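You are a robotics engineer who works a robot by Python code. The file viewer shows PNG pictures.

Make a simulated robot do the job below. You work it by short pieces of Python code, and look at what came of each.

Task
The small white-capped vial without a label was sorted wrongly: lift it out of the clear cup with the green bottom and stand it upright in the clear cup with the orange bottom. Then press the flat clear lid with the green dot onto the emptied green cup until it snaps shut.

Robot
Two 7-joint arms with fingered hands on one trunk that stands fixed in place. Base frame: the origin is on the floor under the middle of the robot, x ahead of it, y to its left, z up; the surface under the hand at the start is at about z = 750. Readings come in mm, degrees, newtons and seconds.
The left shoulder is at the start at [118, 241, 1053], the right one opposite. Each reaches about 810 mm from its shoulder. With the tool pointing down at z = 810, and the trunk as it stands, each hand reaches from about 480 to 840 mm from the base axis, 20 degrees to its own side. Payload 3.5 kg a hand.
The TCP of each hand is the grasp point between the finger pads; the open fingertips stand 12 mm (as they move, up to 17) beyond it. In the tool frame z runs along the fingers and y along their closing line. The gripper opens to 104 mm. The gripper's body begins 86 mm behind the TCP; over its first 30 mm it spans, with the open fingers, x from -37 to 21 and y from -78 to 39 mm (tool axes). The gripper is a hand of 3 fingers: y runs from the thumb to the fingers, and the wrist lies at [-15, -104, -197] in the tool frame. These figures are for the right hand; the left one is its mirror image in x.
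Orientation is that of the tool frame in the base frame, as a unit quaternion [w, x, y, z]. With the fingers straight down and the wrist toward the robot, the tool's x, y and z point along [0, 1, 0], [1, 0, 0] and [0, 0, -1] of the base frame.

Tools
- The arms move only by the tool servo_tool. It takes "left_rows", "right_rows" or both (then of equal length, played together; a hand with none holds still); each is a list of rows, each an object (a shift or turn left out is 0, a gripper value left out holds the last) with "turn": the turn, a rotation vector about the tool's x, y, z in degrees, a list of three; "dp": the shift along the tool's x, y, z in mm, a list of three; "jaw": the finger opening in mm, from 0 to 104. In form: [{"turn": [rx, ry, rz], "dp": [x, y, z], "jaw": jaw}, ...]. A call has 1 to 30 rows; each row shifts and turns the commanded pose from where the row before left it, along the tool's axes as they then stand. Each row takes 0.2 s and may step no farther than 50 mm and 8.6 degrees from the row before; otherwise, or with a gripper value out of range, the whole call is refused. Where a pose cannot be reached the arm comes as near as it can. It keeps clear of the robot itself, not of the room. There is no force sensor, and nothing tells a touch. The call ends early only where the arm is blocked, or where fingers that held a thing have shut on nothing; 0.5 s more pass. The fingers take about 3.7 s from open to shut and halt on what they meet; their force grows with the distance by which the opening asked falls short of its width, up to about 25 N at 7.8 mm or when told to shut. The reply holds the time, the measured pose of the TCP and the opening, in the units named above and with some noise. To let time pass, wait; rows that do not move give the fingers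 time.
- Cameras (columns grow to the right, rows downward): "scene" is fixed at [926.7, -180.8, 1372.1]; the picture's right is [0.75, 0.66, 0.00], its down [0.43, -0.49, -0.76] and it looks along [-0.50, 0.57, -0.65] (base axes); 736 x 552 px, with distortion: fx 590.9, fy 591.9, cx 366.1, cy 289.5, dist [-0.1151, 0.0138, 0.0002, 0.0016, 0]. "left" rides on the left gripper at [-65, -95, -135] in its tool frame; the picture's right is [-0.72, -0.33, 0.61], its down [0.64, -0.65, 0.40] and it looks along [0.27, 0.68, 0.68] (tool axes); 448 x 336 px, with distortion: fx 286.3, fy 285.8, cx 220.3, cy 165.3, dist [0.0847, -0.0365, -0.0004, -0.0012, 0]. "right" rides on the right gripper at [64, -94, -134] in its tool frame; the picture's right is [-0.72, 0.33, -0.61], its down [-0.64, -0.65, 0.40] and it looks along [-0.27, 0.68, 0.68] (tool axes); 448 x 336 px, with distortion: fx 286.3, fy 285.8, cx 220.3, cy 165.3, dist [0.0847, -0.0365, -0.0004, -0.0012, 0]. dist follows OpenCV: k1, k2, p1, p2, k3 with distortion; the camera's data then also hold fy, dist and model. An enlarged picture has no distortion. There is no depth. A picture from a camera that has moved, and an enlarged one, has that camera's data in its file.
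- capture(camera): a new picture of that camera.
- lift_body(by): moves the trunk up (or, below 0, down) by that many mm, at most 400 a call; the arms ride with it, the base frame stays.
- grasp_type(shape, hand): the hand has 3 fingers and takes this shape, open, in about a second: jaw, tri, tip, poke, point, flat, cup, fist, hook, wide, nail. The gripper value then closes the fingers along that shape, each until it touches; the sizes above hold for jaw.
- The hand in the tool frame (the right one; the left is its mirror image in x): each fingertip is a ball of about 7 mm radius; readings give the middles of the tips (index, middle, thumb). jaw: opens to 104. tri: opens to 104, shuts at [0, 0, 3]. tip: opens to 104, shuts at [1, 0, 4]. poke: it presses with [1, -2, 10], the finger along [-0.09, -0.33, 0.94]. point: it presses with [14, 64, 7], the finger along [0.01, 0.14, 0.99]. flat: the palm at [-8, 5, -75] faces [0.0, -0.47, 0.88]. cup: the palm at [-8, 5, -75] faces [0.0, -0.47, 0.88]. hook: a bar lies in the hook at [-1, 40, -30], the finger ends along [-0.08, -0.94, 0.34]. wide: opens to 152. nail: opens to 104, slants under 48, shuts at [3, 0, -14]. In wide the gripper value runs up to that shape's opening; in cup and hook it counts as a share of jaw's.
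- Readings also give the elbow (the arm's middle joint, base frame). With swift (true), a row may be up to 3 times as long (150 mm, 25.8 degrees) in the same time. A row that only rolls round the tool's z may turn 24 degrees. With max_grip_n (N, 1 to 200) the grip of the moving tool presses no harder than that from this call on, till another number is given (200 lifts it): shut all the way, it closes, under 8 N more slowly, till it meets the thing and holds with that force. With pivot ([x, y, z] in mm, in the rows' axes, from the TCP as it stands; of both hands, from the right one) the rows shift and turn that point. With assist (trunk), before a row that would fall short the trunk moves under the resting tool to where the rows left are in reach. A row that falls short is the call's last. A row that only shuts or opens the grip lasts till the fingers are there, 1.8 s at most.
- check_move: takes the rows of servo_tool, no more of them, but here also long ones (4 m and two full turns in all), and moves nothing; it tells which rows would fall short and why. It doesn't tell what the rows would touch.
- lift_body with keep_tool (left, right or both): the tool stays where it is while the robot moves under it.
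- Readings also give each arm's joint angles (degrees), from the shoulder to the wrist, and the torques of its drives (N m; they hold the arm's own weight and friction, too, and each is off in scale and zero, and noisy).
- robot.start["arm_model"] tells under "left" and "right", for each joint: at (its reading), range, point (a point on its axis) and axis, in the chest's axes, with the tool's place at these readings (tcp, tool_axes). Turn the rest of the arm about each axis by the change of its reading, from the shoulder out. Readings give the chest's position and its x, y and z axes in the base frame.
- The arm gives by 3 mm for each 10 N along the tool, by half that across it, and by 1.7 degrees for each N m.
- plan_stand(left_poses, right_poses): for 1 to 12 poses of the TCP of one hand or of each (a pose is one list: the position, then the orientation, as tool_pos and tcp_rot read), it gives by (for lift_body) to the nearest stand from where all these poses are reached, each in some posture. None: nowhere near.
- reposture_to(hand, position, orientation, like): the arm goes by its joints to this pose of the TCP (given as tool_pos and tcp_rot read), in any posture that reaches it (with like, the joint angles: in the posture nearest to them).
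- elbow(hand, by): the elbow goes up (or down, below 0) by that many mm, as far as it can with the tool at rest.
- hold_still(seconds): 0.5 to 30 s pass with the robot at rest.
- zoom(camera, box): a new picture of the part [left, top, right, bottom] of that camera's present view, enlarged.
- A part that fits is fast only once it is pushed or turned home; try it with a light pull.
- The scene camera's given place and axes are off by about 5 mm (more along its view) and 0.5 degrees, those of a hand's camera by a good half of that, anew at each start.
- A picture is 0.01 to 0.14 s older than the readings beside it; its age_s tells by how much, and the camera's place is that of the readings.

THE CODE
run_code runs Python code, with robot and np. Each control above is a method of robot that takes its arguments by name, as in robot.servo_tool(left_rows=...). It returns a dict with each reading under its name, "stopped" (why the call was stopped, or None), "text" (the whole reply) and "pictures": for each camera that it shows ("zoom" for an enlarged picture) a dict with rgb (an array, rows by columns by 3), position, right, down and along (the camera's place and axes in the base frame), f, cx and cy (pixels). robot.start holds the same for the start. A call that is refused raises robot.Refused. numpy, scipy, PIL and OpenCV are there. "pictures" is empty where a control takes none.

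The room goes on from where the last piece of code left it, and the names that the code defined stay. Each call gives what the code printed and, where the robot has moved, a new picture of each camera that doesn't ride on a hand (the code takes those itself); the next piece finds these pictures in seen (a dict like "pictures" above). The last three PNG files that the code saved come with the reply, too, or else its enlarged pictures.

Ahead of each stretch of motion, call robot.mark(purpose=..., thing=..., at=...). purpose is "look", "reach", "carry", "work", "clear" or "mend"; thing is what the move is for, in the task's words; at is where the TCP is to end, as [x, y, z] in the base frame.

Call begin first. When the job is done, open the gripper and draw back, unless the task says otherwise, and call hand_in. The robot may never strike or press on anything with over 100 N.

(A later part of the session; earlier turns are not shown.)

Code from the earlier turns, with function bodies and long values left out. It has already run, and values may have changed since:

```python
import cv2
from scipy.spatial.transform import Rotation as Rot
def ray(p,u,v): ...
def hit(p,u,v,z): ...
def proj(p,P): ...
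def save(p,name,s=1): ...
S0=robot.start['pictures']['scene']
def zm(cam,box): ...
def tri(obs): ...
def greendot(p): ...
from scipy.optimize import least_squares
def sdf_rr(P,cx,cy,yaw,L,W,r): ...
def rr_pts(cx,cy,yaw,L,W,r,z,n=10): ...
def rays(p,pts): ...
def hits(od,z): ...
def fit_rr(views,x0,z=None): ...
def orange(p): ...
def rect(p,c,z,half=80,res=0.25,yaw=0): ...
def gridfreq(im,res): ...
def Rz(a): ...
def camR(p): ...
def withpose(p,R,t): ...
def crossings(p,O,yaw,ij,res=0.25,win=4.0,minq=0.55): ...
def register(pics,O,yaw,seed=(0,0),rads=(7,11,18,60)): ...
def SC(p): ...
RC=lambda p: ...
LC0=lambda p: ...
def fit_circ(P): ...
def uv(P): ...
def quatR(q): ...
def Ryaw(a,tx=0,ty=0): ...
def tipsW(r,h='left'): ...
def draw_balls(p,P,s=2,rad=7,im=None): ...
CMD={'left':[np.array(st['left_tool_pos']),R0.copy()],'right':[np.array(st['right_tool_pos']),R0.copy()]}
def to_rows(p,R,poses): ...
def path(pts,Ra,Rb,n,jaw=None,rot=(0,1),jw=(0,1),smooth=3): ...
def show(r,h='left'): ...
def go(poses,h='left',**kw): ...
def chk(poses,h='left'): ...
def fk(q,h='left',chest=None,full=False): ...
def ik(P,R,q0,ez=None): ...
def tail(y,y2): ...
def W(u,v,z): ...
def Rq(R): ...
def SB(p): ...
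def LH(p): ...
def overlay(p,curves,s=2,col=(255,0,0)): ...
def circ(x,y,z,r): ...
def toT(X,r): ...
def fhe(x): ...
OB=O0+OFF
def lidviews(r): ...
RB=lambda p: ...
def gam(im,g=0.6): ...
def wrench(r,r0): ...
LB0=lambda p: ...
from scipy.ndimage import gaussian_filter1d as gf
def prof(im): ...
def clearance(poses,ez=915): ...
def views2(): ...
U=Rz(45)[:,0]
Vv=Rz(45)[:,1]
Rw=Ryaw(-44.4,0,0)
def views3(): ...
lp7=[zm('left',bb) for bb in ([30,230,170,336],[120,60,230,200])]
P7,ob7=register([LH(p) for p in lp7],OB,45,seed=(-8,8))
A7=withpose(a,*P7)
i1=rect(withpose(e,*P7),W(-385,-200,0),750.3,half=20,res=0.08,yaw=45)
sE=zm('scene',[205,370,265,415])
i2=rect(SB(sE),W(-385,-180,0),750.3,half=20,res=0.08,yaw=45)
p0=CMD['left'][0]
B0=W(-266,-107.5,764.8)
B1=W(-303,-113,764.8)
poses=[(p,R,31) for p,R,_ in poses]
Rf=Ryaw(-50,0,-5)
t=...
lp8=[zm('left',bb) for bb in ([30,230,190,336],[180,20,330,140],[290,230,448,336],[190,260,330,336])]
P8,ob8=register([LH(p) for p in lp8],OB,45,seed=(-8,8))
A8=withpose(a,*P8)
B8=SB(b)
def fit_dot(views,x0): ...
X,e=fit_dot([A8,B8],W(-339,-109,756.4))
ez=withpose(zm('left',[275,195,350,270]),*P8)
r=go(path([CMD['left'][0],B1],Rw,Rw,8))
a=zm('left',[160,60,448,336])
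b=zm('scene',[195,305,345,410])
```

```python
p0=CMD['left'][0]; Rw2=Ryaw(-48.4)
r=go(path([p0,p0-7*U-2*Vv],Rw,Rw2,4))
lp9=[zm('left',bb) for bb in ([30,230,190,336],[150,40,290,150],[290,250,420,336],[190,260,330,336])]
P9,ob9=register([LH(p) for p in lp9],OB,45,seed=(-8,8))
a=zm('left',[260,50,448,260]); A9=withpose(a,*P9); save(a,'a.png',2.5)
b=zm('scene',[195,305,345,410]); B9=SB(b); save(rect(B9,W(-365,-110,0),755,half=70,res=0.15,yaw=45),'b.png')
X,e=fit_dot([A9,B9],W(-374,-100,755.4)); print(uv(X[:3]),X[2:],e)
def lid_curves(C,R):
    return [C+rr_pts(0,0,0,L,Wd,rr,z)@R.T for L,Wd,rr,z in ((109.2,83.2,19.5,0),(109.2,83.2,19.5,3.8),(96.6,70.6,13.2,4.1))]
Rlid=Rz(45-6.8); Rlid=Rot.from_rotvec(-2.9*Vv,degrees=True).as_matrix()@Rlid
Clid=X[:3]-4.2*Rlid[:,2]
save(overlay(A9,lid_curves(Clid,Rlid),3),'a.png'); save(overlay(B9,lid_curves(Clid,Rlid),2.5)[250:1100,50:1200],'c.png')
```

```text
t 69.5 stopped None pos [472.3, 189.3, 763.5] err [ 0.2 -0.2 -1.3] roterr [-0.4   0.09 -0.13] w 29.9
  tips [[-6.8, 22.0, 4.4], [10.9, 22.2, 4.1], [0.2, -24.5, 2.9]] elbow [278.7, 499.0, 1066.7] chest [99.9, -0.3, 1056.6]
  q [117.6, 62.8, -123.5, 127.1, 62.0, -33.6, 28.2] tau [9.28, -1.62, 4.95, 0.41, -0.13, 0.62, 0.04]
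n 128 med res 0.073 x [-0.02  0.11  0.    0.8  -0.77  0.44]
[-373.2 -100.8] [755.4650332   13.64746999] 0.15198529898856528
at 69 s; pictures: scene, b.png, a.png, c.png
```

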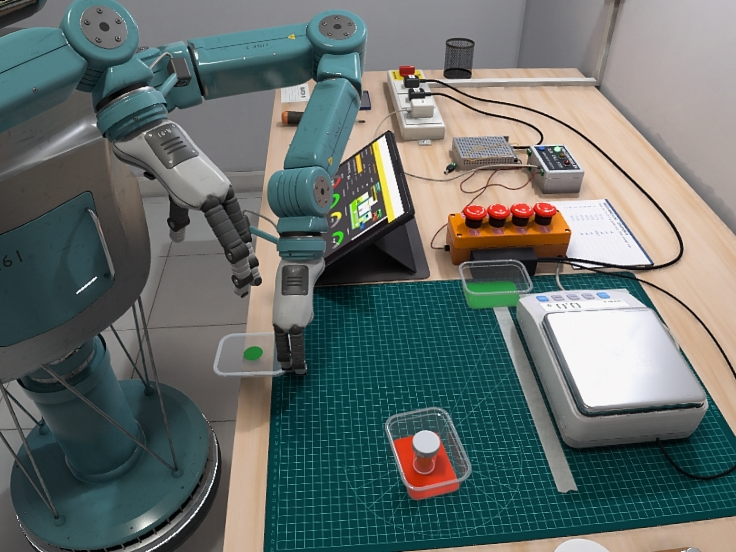

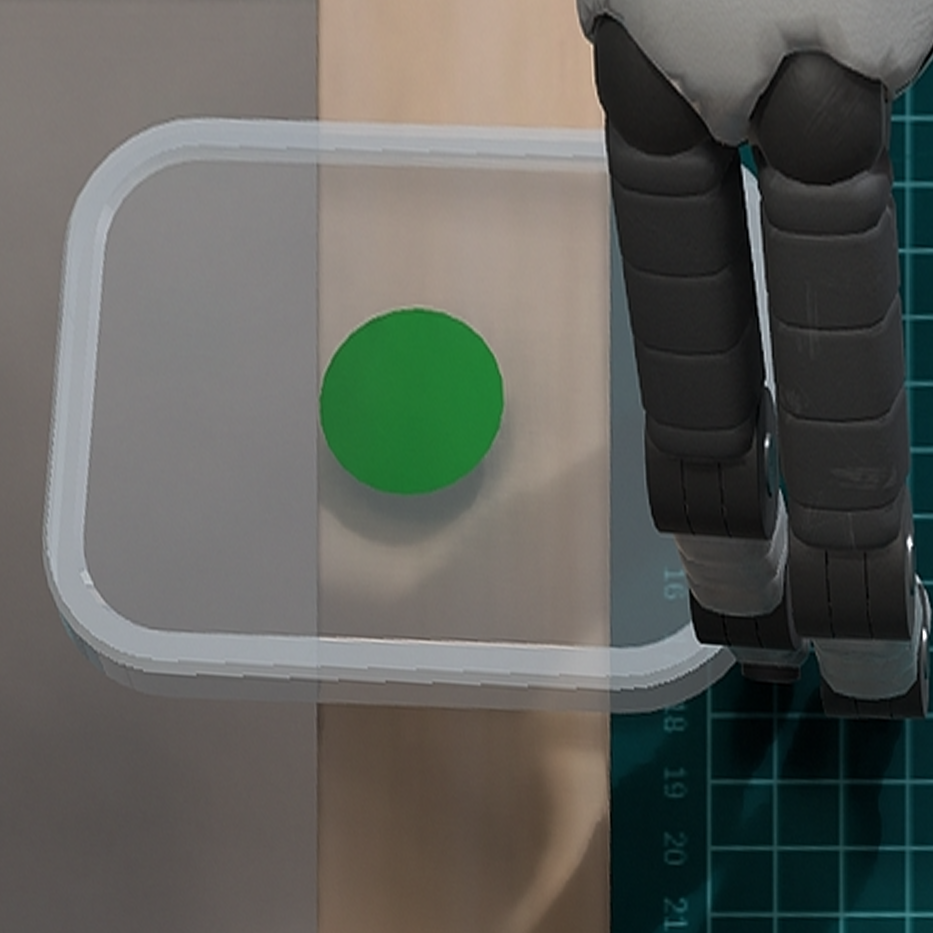

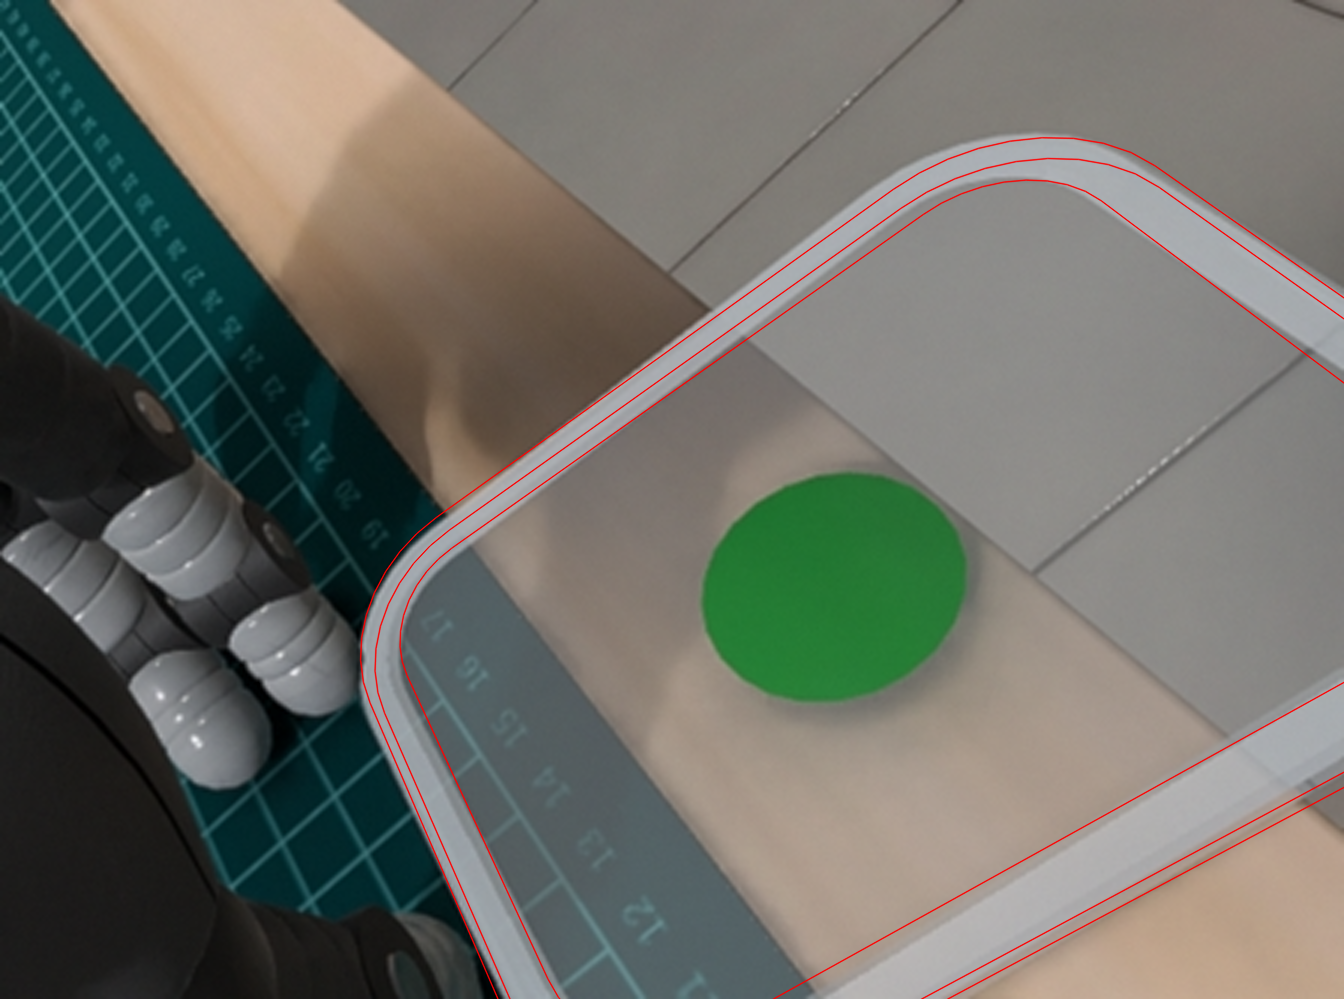

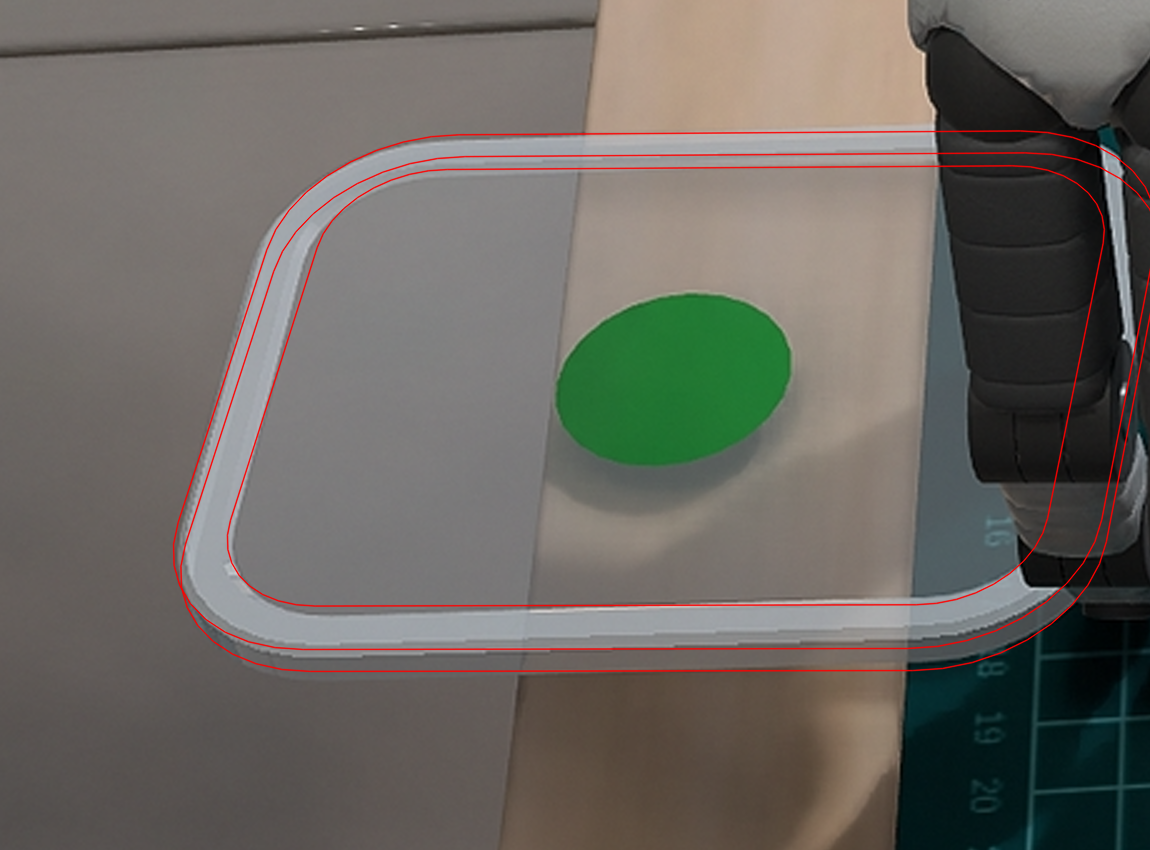

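```python
from scipy.ndimage import map_coordinates
def rr_dense(L,Wd,rr,z,step=2.0):
    P=rr_pts(0,0,0,L,Wd,rr,z,n=24); P=np.vstack([P,P[:1]]); s_=np.r_[0,np.cumsum(np.linalg.norm(np.diff(P,axis=0),axis=1))]
    t=np.arange(0,s_[-1],step); Q=np.stack([np.interp(t,s_,P[:,k]) for k in range(3)],1)
    T=np.roll(Q,-1,0)-np.roll(Q,1,0); N=np.stack([T[:,1],-T[:,0],0*T[:,0]],1); return Q,N/np.linalg.norm(N,axis=1)[:,None]
def find_edges(p,C,R,dims,sign,rng_=2.0,thr=5):
    Q,N=rr_dense(*dims); t=np.arange(-rng_-1,rng_+1.001,0.1)
    Pw=C+(Q[:,None]+N[:,None]*t[None,:,None])@R.T
    px=proj(p,Pw.reshape(-1,3)).reshape(len(Q),len(t),2); H,Wd=p['rgb'].shape[:2]
    ok=(px[...,0].min(1)>1)&(px[...,1].min(1)>1)&(px[...,0].max(1)<Wd-2)&(px[...,1].max(1)<H-2)
    g=map_coordinates(p['rgb'][...,2].astype(float),[px[...,1],px[...,0]],order=1)
    dg=sign*gf(g,1.5,axis=1,order=1)*5; out=[]
    for i in np.where(ok)[0]:
        k=10+np.argmax(dg[i,10:-10])
        if dg[i,k]>thr and g[i,k+sign*7]>85 and (sign<0 or g[i,k-7]>45): out.append(px[i,k])
    return np.array(out)
INNER=[96.6,70.6,13.2,4.1]
def fit_lid(views,C,R,free_dims=False,rngs=(2.5,1.2,0.8),dotviews=None):
    dims=list(INNER)
    dv=views if dotviews is None else dotviews
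    dots=[rays(p,greendot(p)[1][::6]) for p in dv]
    for rg in rngs:
        E=[find_edges(p,C,R,dims,1,rg) for p in views]; ods=[rays(p,e_) for p,e_ in zip(views,E) if len(e_)]
        def loc(od,C2,R2,z): return hits(((od[0]-C2)@R2,od[1]@R2),z)
        def f(x):
            C2=C+x[:3]; R2=R@Rot.from_rotvec(x[3:6],degrees=True).as_matrix(); dm=np.array(dims[:3])+(x[6:9] if free_dims else 0)
            return np.concatenate([sdf_rr(loc(od,C2,R2,dims[3]),0,0,0,*dm) for od in ods]+[0.5*(np.linalg.norm(loc(od,C2,R2,4.2)[:,:2],axis=1)-13.7) for od in dots])
        s_=least_squares(f,np.zeros(9 if free_dims else 6),loss='cauchy',f_scale=rg/5); x=s_.x
        C=C+x[:3]; R=R@Rot.from_rotvec(x[3:6],degrees=True).as_matrix()
        if free_dims: dims[:3]=np.array(dims[:3])+x[6:9]
    print('edges',[len(e_) for e_ in E],'res',round(np.median(np.abs(s_.fun)),2),'centre',uv(C),round(C[2],2),'rot about u,v,z',np.round(Rot.from_matrix(Rz(-45)@R).as_rotvec(degrees=True),2),np.round(dims,2) if free_dims else '')
    return C,R,dims
C8,R8,dm=fit_lid([A8,B8],W(-338.7,-109.6,752.6),Rz(48.3),True); INNER=dm
Clid,Rlid,_=fit_lid([A9,B9],Clid,Rlid)
save(overlay(A9,lid_curves(Clid,Rlid),3),'a.png')
for n,q in (('index',(-37,-48.4,2.1)),('middle',(-19.8,-48.4,2.1)),('thumb',(-31,49.3,2.1))):
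    X=Clid+Rlid@q; print(n,uv(X),round(X[2],1))
```

```text
edges [87, 156] res 0.05 centre [-338.7 -109.7] 752.49 rot about u,v,z [-0.07  0.02  3.39] [96.91 71.01 14.12  4.1 ]
edges [119, 114] res 0.05 centre [-373.  -100.8] 751.24 rot about u,v,z [-0.04 -2.47 -4.24] 
index [-413.5 -146.4] 751.7
middle [-396.4 -147.6] 752.4
thumb [-400.3  -49.4] 752.0
at 69 s; pictures: a.png
```

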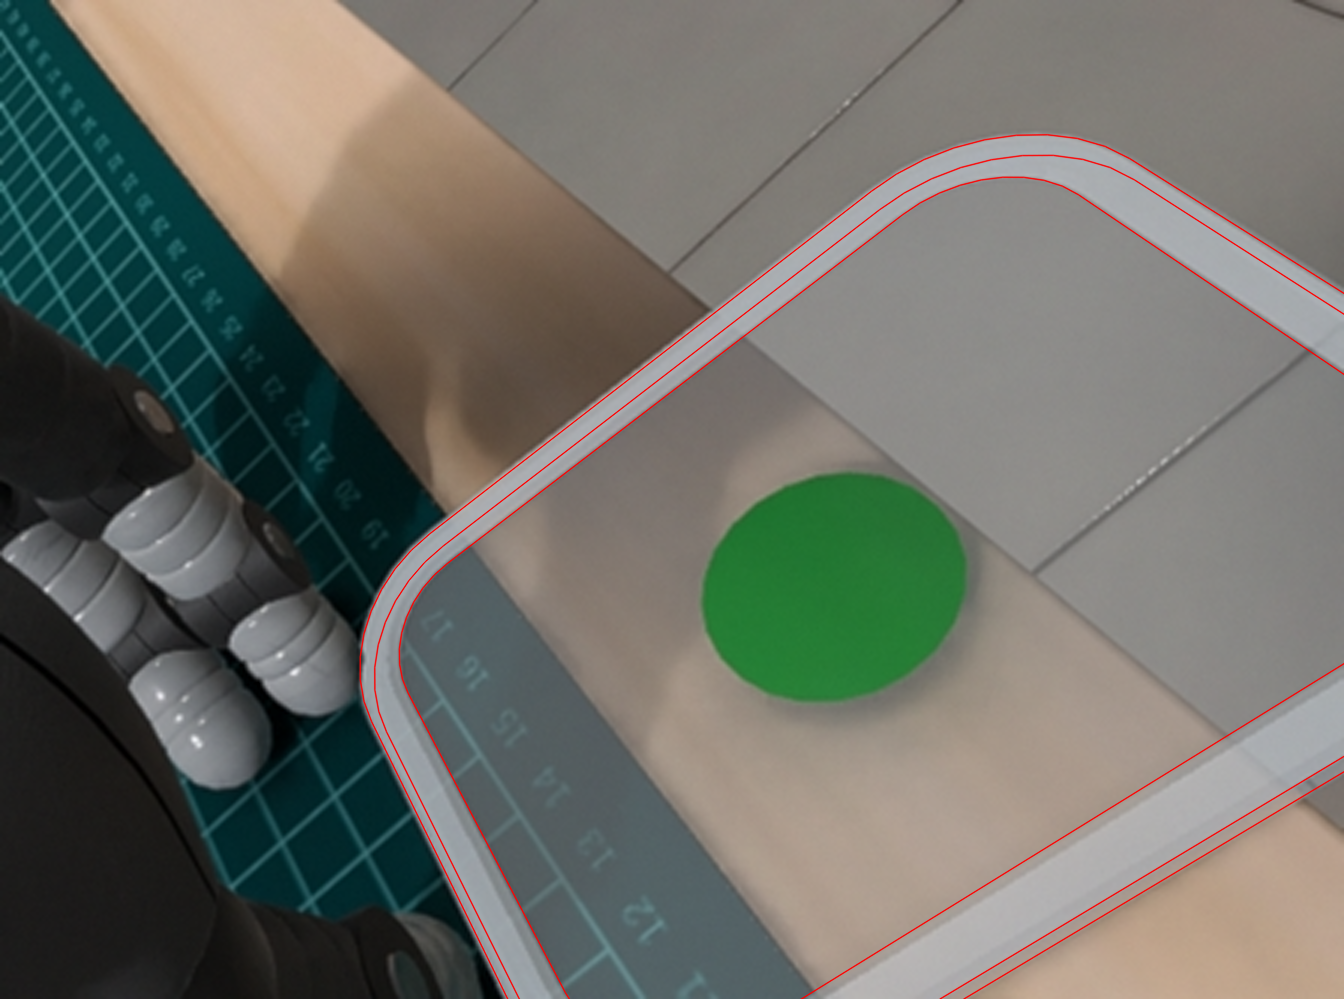

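```python
p0=CMD['left'][0]; Rf=Ryaw(-49.2,-0.5,-1.0)
Gf=Clid+Rlid@[-31.6,0,0]; Gf[2]=0; print(uv(Gf))
poses=path([p0,p0+2*U+[0,0,8],p0+[0,0,16],Gf+[0,0,779],Gf+[0,0,769]],Rw2,Rf,13)
poses=[(p,R,None if i<2 else 90) for i,(p,R,_) in enumerate(poses)]
print(np.round([np.r_[uv(q[0]),q[0][2]] for q in poses]))
t=robot.check_move(left_rows=to_rows(*CMD['left'],poses+[(Gf+[0,0,754],Rf),(Gf+[0,0,768],Rf),(W(-340,-103,790),Rf),(W(-150,-110,850),Ryaw(-45)),(W(-30,0,797),Ryaw(-45))]))['text']; print(t)
if t.startswith('every row'):
    robot.mark(purpose='reach',thing='flat clear lid with the green dot',at=[float(Gf[0]),float(Gf[1]),755])
    r=go(poses); r_free=r
    a=zm('left',[150,110,380,336]); save(draw_balls(LH(a),tipsW(r),2.5),'a.png')
    b=zm('scene',[170,305,320,410]); save(draw_balls(SB(b),tipsW(r),1.8),'b.png')
    print(uv(tipsW(r)),tipsW(r)[:,2]); print('in lid',np.round((tipsW(r)-Clid)@Rlid,1))
```

```text
[-404.4  -98.5]
[[-310. -115.  766.]
 [-309. -115.  771.]
 [-311. -115.  778.]
 [-322. -113.  780.]
 [-335. -111.  780.]
 [-347. -108.  780.]
 [-360. -106.  780.]
 [-372. -104.  779.]
 [-385. -102.  779.]
 [-396. -100.  778.]
 [-404.  -99.  775.]
 [-404.  -98.  771.]
 [-404.  -98.  769.]]
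every row is in reach
left fingertips at the last pose, as now bent (base frame): [[600.0, 448.0, 792.0], [612.0, 460.0, 792.0], [572.0, 485.0, 793.0]]
t 72.3 stopped None pos [395.0, 133.5, 767.5] err [ 1.3 -0.9 -1.5] roterr [ 0.16  0.26 -0.06] w 92.0
  tips [[-5.7, 52.7, 4.3], [10.5, 51.8, 4.5], [1.1, -53.3, 3.3]] elbow [292.9, 485.7, 1047.1] chest [100.1, -0.3, 1056.6]
  q [108.8, 59.8, -117.0, 143.6, 41.4, -46.7, 52.2] tau [8.24, -0.45, 3.93, 1.12, -0.43, 0.39, 0.08]
[[-413.7 -152.2]
 [-397.4 -152.5]
 [-399.2  -47. ]] [763.58367706 763.17003461 763.87272109]
in lid [[-36.2 -54.3  14. ]
 [-20.1 -53.3  12.9]
 [-29.6  51.8  13.9]]
at 72 s; pictures: scene, a.png, b.png
```

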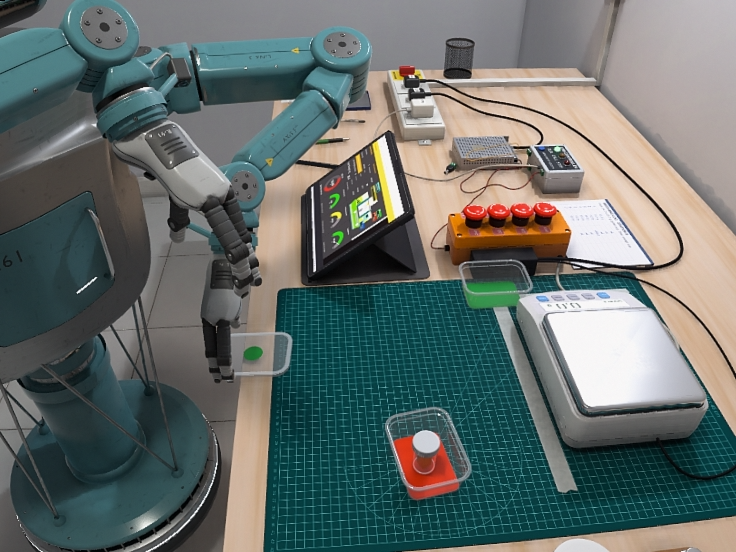

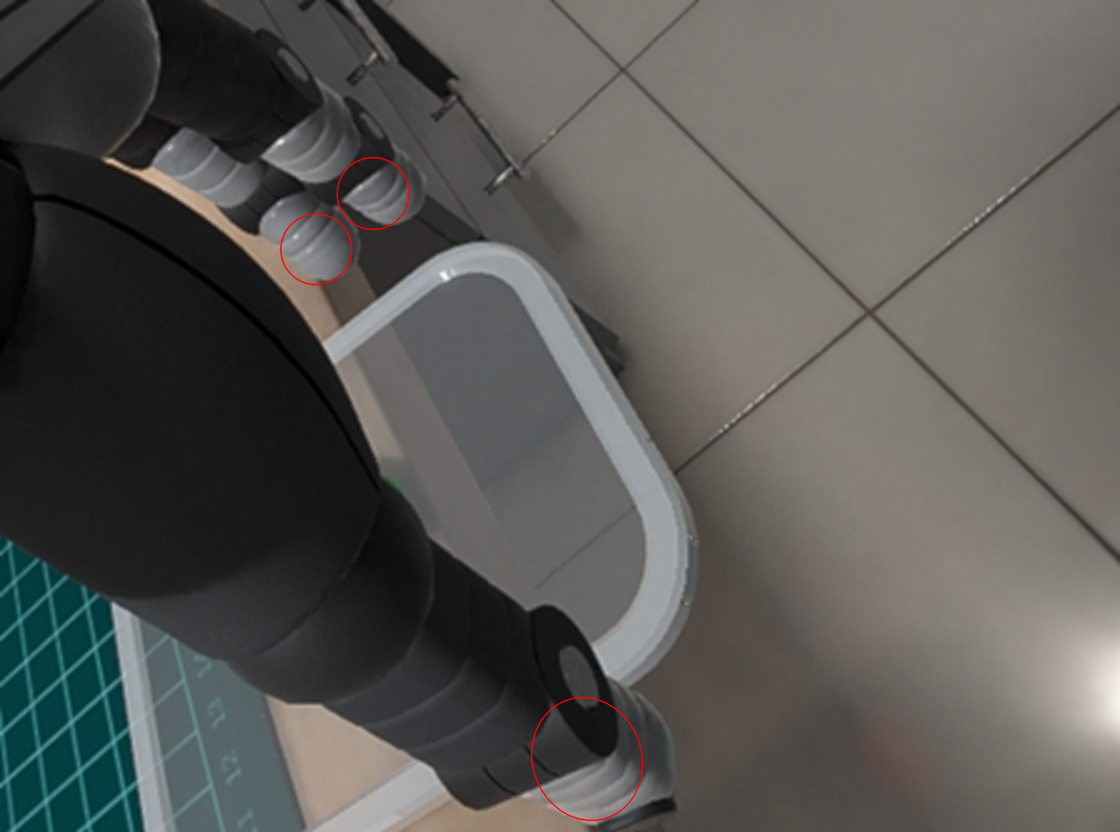

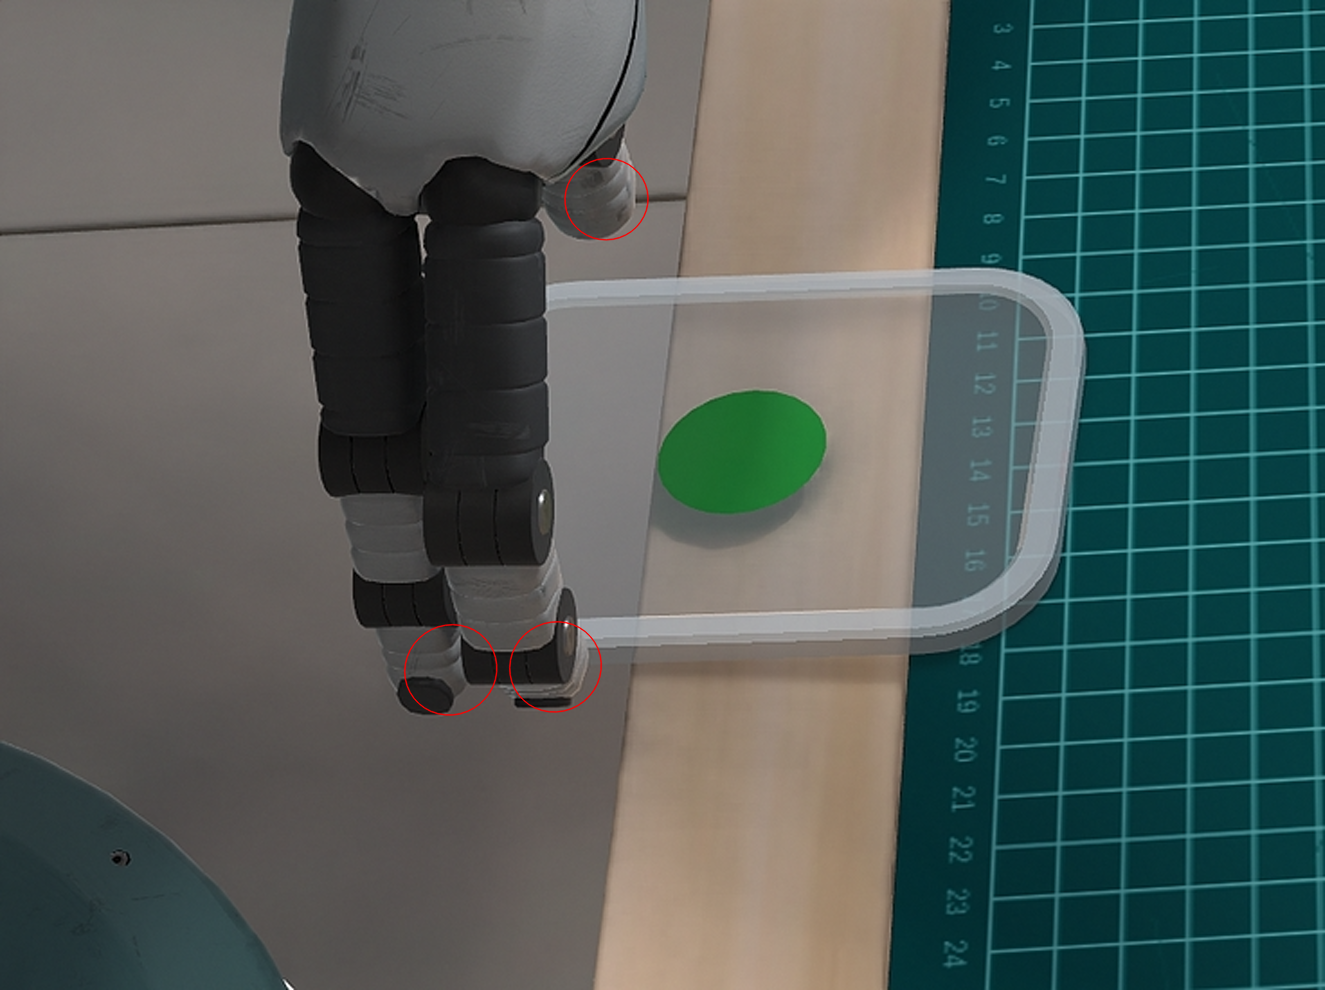

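```python
def tipviews(r):
    lp_=[zm('left',bb) for bb in ([20,230,160,336],[100,250,220,336])]
    P,_=register([LH(p) for p in lp_],OB,45,seed=(-10,9))
    T=tipsW(r); hv=[];sv=[]
    full=withpose(robot.capture(camera='left')['pictures']['left'],*P)
    for X in T:
        X=X-2*U
        c_=proj(full,X)[0]; x0=int(np.clip(c_[0]-28,0,392)); y0=int(np.clip(c_[1]-28,0,280)); hv.append(withpose(zm('left',[x0,y0,x0+56,y0+56]),*P))
        c_=proj(SB(S0),X)[0]; sv.append(SB(zm('scene',[int(c_[0])-25,int(c_[1])-25,int(c_[0])+25,int(c_[1])+25])))
    return P,hv,sv
def ballpatch(p,X,half=13,n=400):
    d=X-p['position']; d/=np.linalg.norm(d); a_=np.cross(d,[0,0,1.]); a_/=np.linalg.norm(a_); b_=np.cross(d,a_)
    g=np.linspace(-half,half,n); Pw=X+g[None,:,None]*a_+g[:,None,None]*b_
    px=proj(p,Pw.reshape(-1,3)).reshape(n,n,2).astype(np.float32)
    return gam(cv2.remap(p['rgb'],px[...,0],px[...,1],cv2.INTER_CUBIC),0.75),a_,b_
RAD=[6.8,6.8,7.7]
def showballs(T,hv,sv,name):
    rows=[]
    for vs in (hv,sv):
        ims=[]
        for X,p,rad in zip(T,vs,RAD):
            im=ballpatch(p,X)[0]; cv2.circle(im,(200*16-8,200*16-8),int(rad/13*200*16),(255,0,0),1,cv2.LINE_AA,4); ims.append(im)
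        rows.append(np.hstack(ims))
    save(np.vstack(rows),name)
P10,hv,sv=tipviews(r); T10=tipsW(r)-np.array([3.6,1.8,2.4])[:,None]*U
showballs(T10,hv,sv,'a.png')
```

```text
n 62 med res 0.067 x [ 0.01  0.05  0.05  1.24 -0.37  0.43]
at 72 s; pictures: a.png
```

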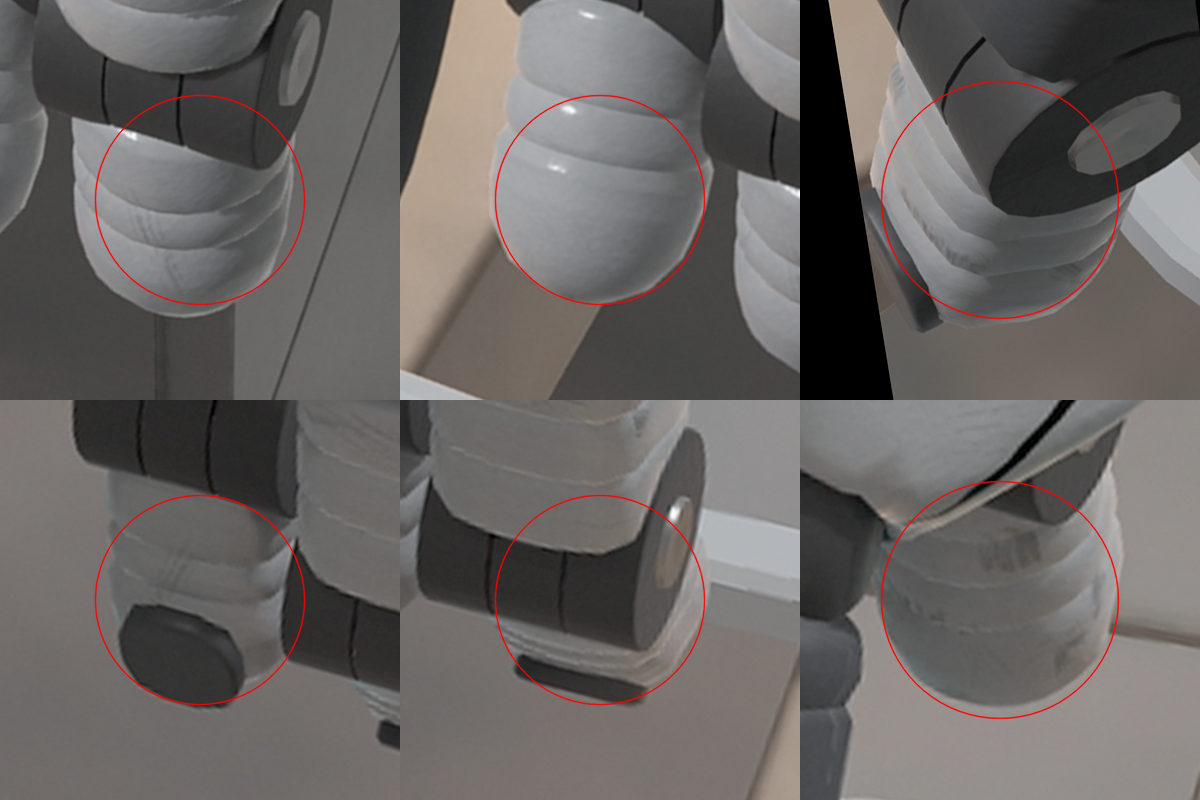

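```python
def refine(T,hv,sv,oh,os_):
    out=[]
    for X,p,q,a1,a2 in zip(T,hv,sv,oh,os_):
        ob=[]
        for pp,o in ((p,a1),(q,a2)):
            _,a_,b_=ballpatch(pp,X,n=4); ob.append((pp,*proj(pp,X+(o[0]*a_+o[1]*b_)*13/200)[0]))
        out.append(tri(ob)[0])
    return np.array(out)
T10=refine(T10,hv,sv,[(-18,12),(-2,-3),(-4,6)],[(10,-4),(0,-10),(-4,-10)])
print(uv(T10),T10[:,2]); TL10=(T10-Clid)@Rlid; print('in lid',np.round(TL10,1))
Tcam=(T10-P10[1])@P10[0]
dz=-(TL10[:,2].mean()-1.8); du=-396.9-uv(T10[1])[0]; dv=-((TL10[0,1]+TL10[1,1])/2+6.8+TL10[2,1]-7.7)/2
print(du,dv,dz)
p0=CMD['left'][0]; p1=p0+du*U+dv*Vv
r=go(path([p0,p1+[0,0,-3],p1+[0,0,dz]],Rf,Rf,5))
P11,hv,sv=tipviews(r); T11=P11[1]+Tcam@P11[0].T
print(uv(T11),T11[:,2]); print('in lid',np.round((T11-Clid)@Rlid,1))
showballs(T11,hv,sv,'a.png')
a=zm('left',[150,110,380,336]); save(overlay(withpose(a,*P11),lid_curves(Clid,Rlid),2.5),'b.png')
b=zm('scene',[170,305,320,410]); save(overlay(SB(b),lid_curves(Clid,Rlid),1.8),'c.png')
```

```text
[[-416.6 -151.3]
 [-399.3 -152.1]
 [-402.   -46.4]] [763.20496413 763.73481539 764.19678923]
in lid [[-39.2 -53.5  13.7]
 [-21.9 -53.1  13.5]
 [-32.4  52.1  14.3]]
2.400000000000034 1.0547335271754457 -12.046609210566233
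t 73.7 stopped None pos [394.8, 136.1, 756.0] err [ 0.2 -0.7 -1. ] roterr [ 0.2   0.16 -0.06] w 92.0
  tips [[-5.7, 52.7, 4.3], [10.5, 51.8, 4.5], [1.1, -53.3, 3.3]] elbow [292.6, 486.0, 1043.7] chest [97.9, -0.4, 1059.4]
  q [107.3, 59.7, -118.6, 142.2, 38.5, -45.2, 52.7] tau [8.63, -0.55, 3.85, 1.46, -0.42, 0.55, 0.08]
n 42 med res 0.067 x [ 0.09  0.06  0.09  1.19 -0.38 -0.91]
[[-413.8 -150.1]
 [-396.5 -150.9]
 [-399.3  -45.2]] [751.03027769 751.56030835 752.11402404]
in lid [[-37.  -52.2   1.4]
 [-19.7 -51.7   1.2]
 [-30.3  53.5   2.1]]
at 74 s; pictures: scene, a.png, b.png, c.png
```

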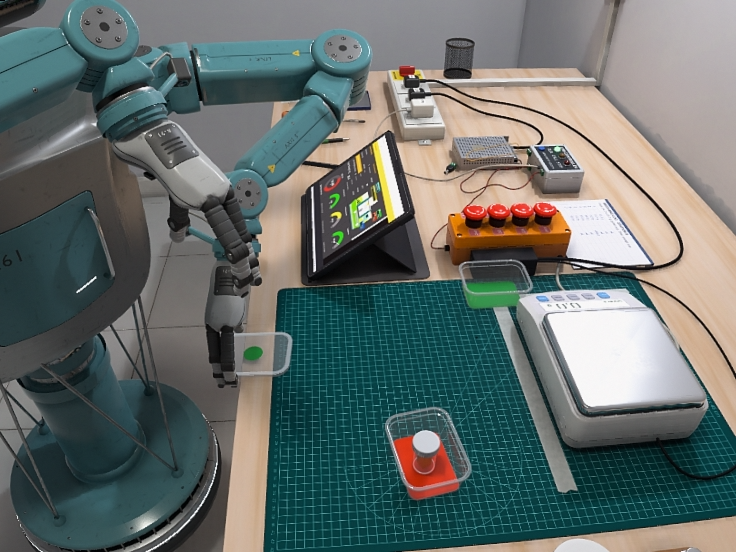

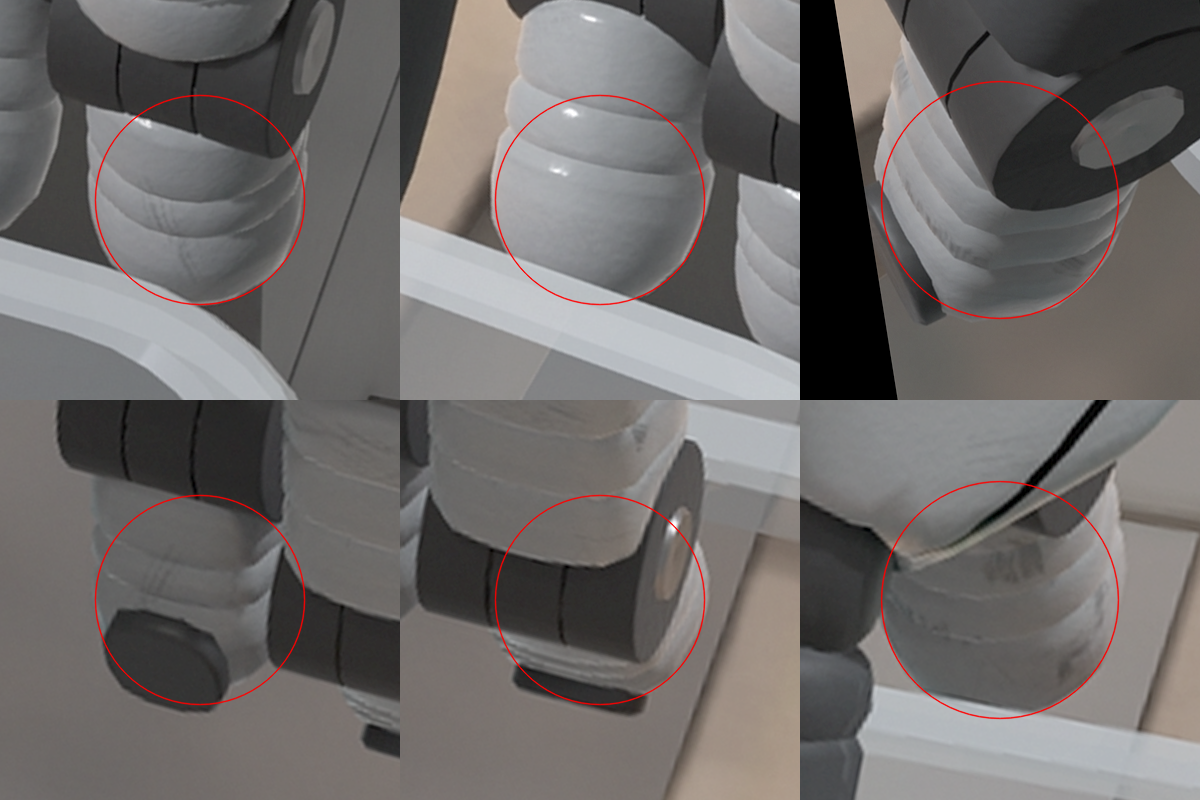

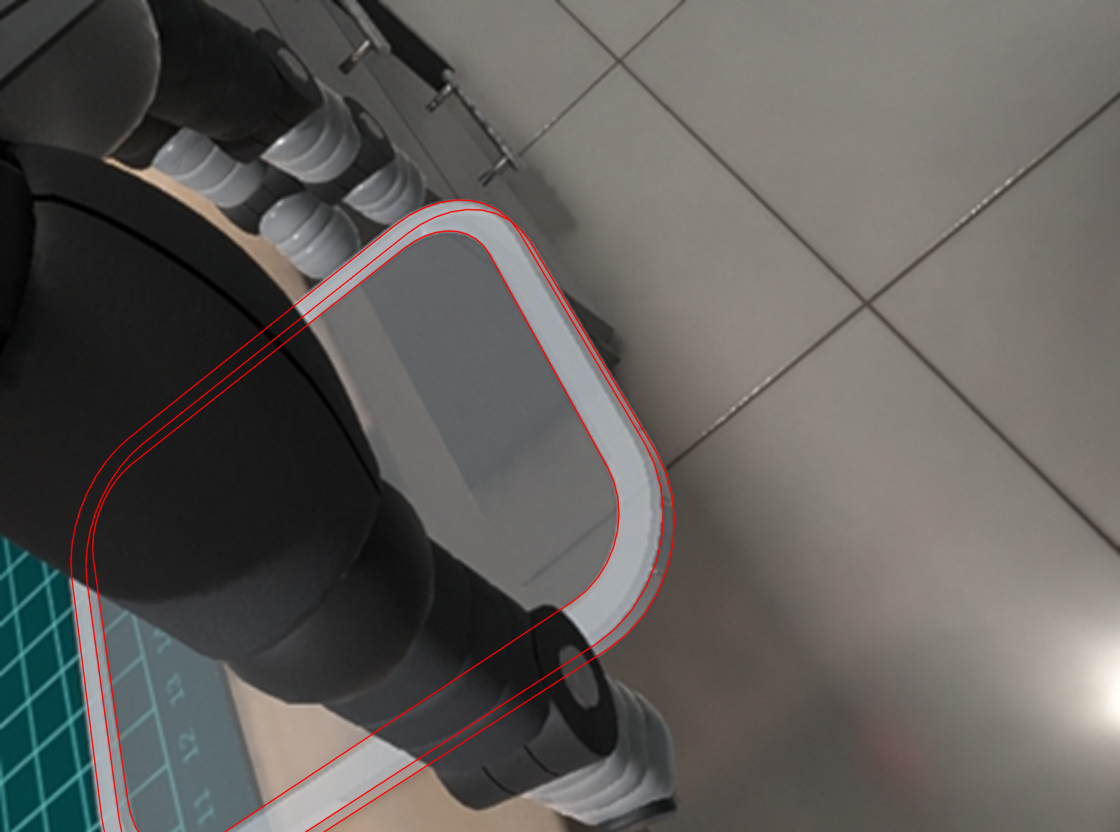

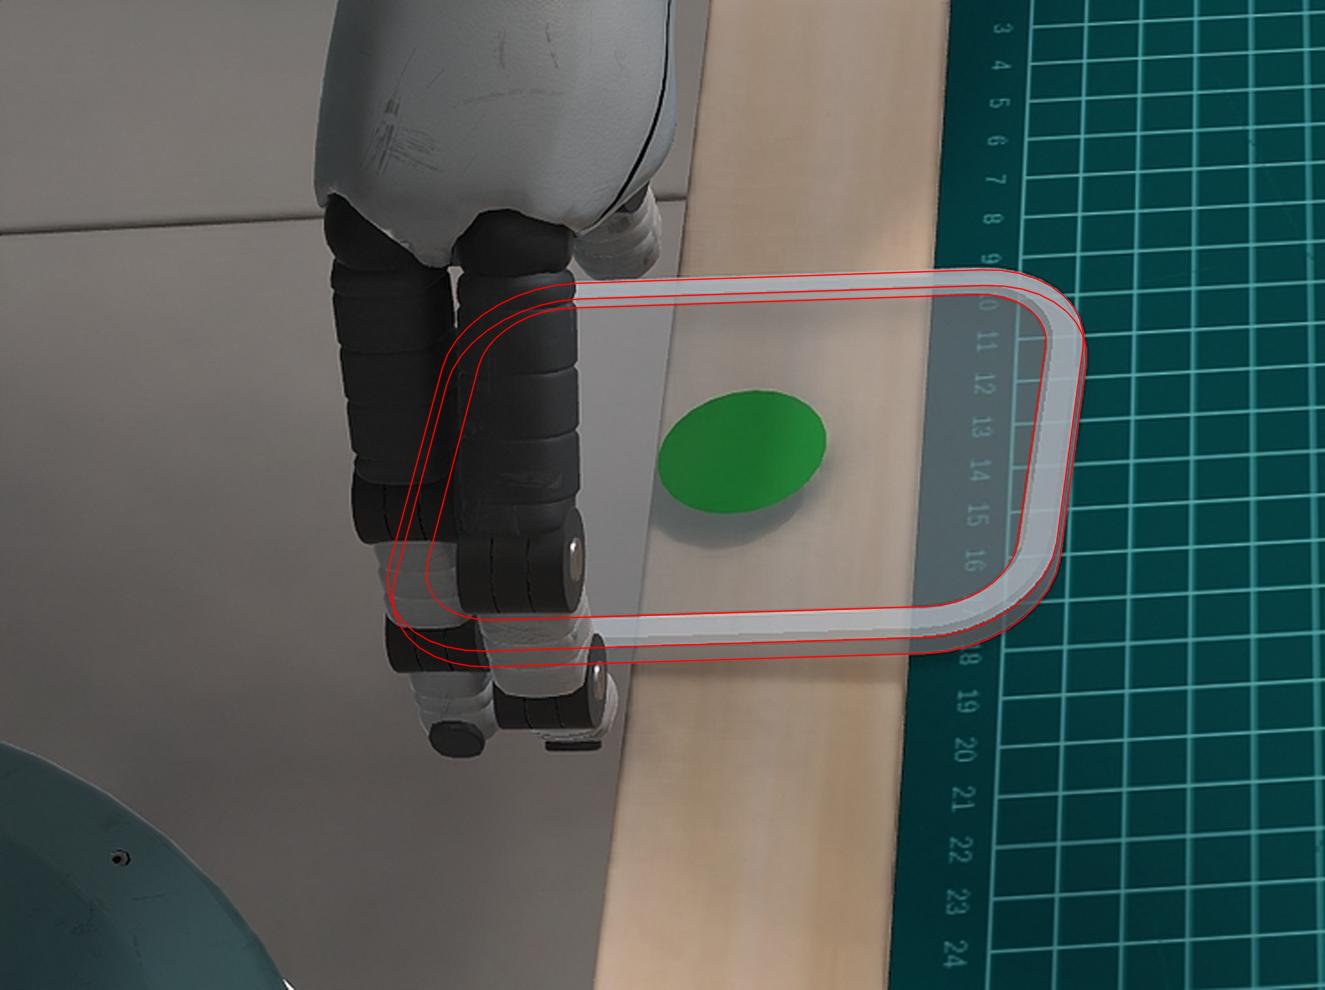

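```python
p0=CMD['left'][0]+[0,0,0.5]
r=go([(p0,Rf,None),(p0,Rf,75)],max_grip_n=5)
P12,hv,sv=tipviews(r)
a=zm('left',[150,110,380,336]); A12=withpose(a,*P12); b=zm('scene',[170,305,320,410]); B12=SB(b)
C12,R12,_=fit_lid([A12,B12],Clid,Rlid,dotviews=[B12])
T12=P12[1]+Tcam@P12[0].T+(np.array(r['left_fingertips'])-np.array(r_free['left_fingertips']))*[0,1,0]@Rf.T
print('in lid',np.round((T12-C12)@R12,1)); showballs(T12,hv,sv,'a.png')
save(overlay(A12,lid_curves(C12,R12),2.5),'b.png'); save(overlay(B12,lid_curves(C12,R12),1.8),'c.png')
```

```text
t 75.2 stopped None pos [394.7, 136.2, 755.9] err [ 0.1 -0.6 -1.6] roterr [ 0.2   0.16 -0.06] w 84.6
  tips [[-6.1, 47.1, 5.1], [10.6, 46.5, 4.5], [0.2, -47.1, 4.5]] elbow [289.8, 487.6, 1043.1] chest [97.9, -0.3, 1059.3]
  q [107.5, 59.8, -118.5, 142.3, 38.7, -45.2, 52.6] tau [8.54, 0.04, 4.3, 1.85, -0.33, 0.53, 0.0]
n 41 med res 0.073 x [0.05 0.03 0.04 2.09 0.32 1.2 ]
edges [86, 107] res 0.08 centre [-372.5 -100.4] 751.98 rot about u,v,z [-0.02 -3.49 -3.33] 
in lid [[-38.2 -46.4   2.2]
 [-20.9 -46.6   1.7]
 [-29.8  47.3   2.8]]
at 75 s; pictures: scene, a.png, b.png, c.png
```

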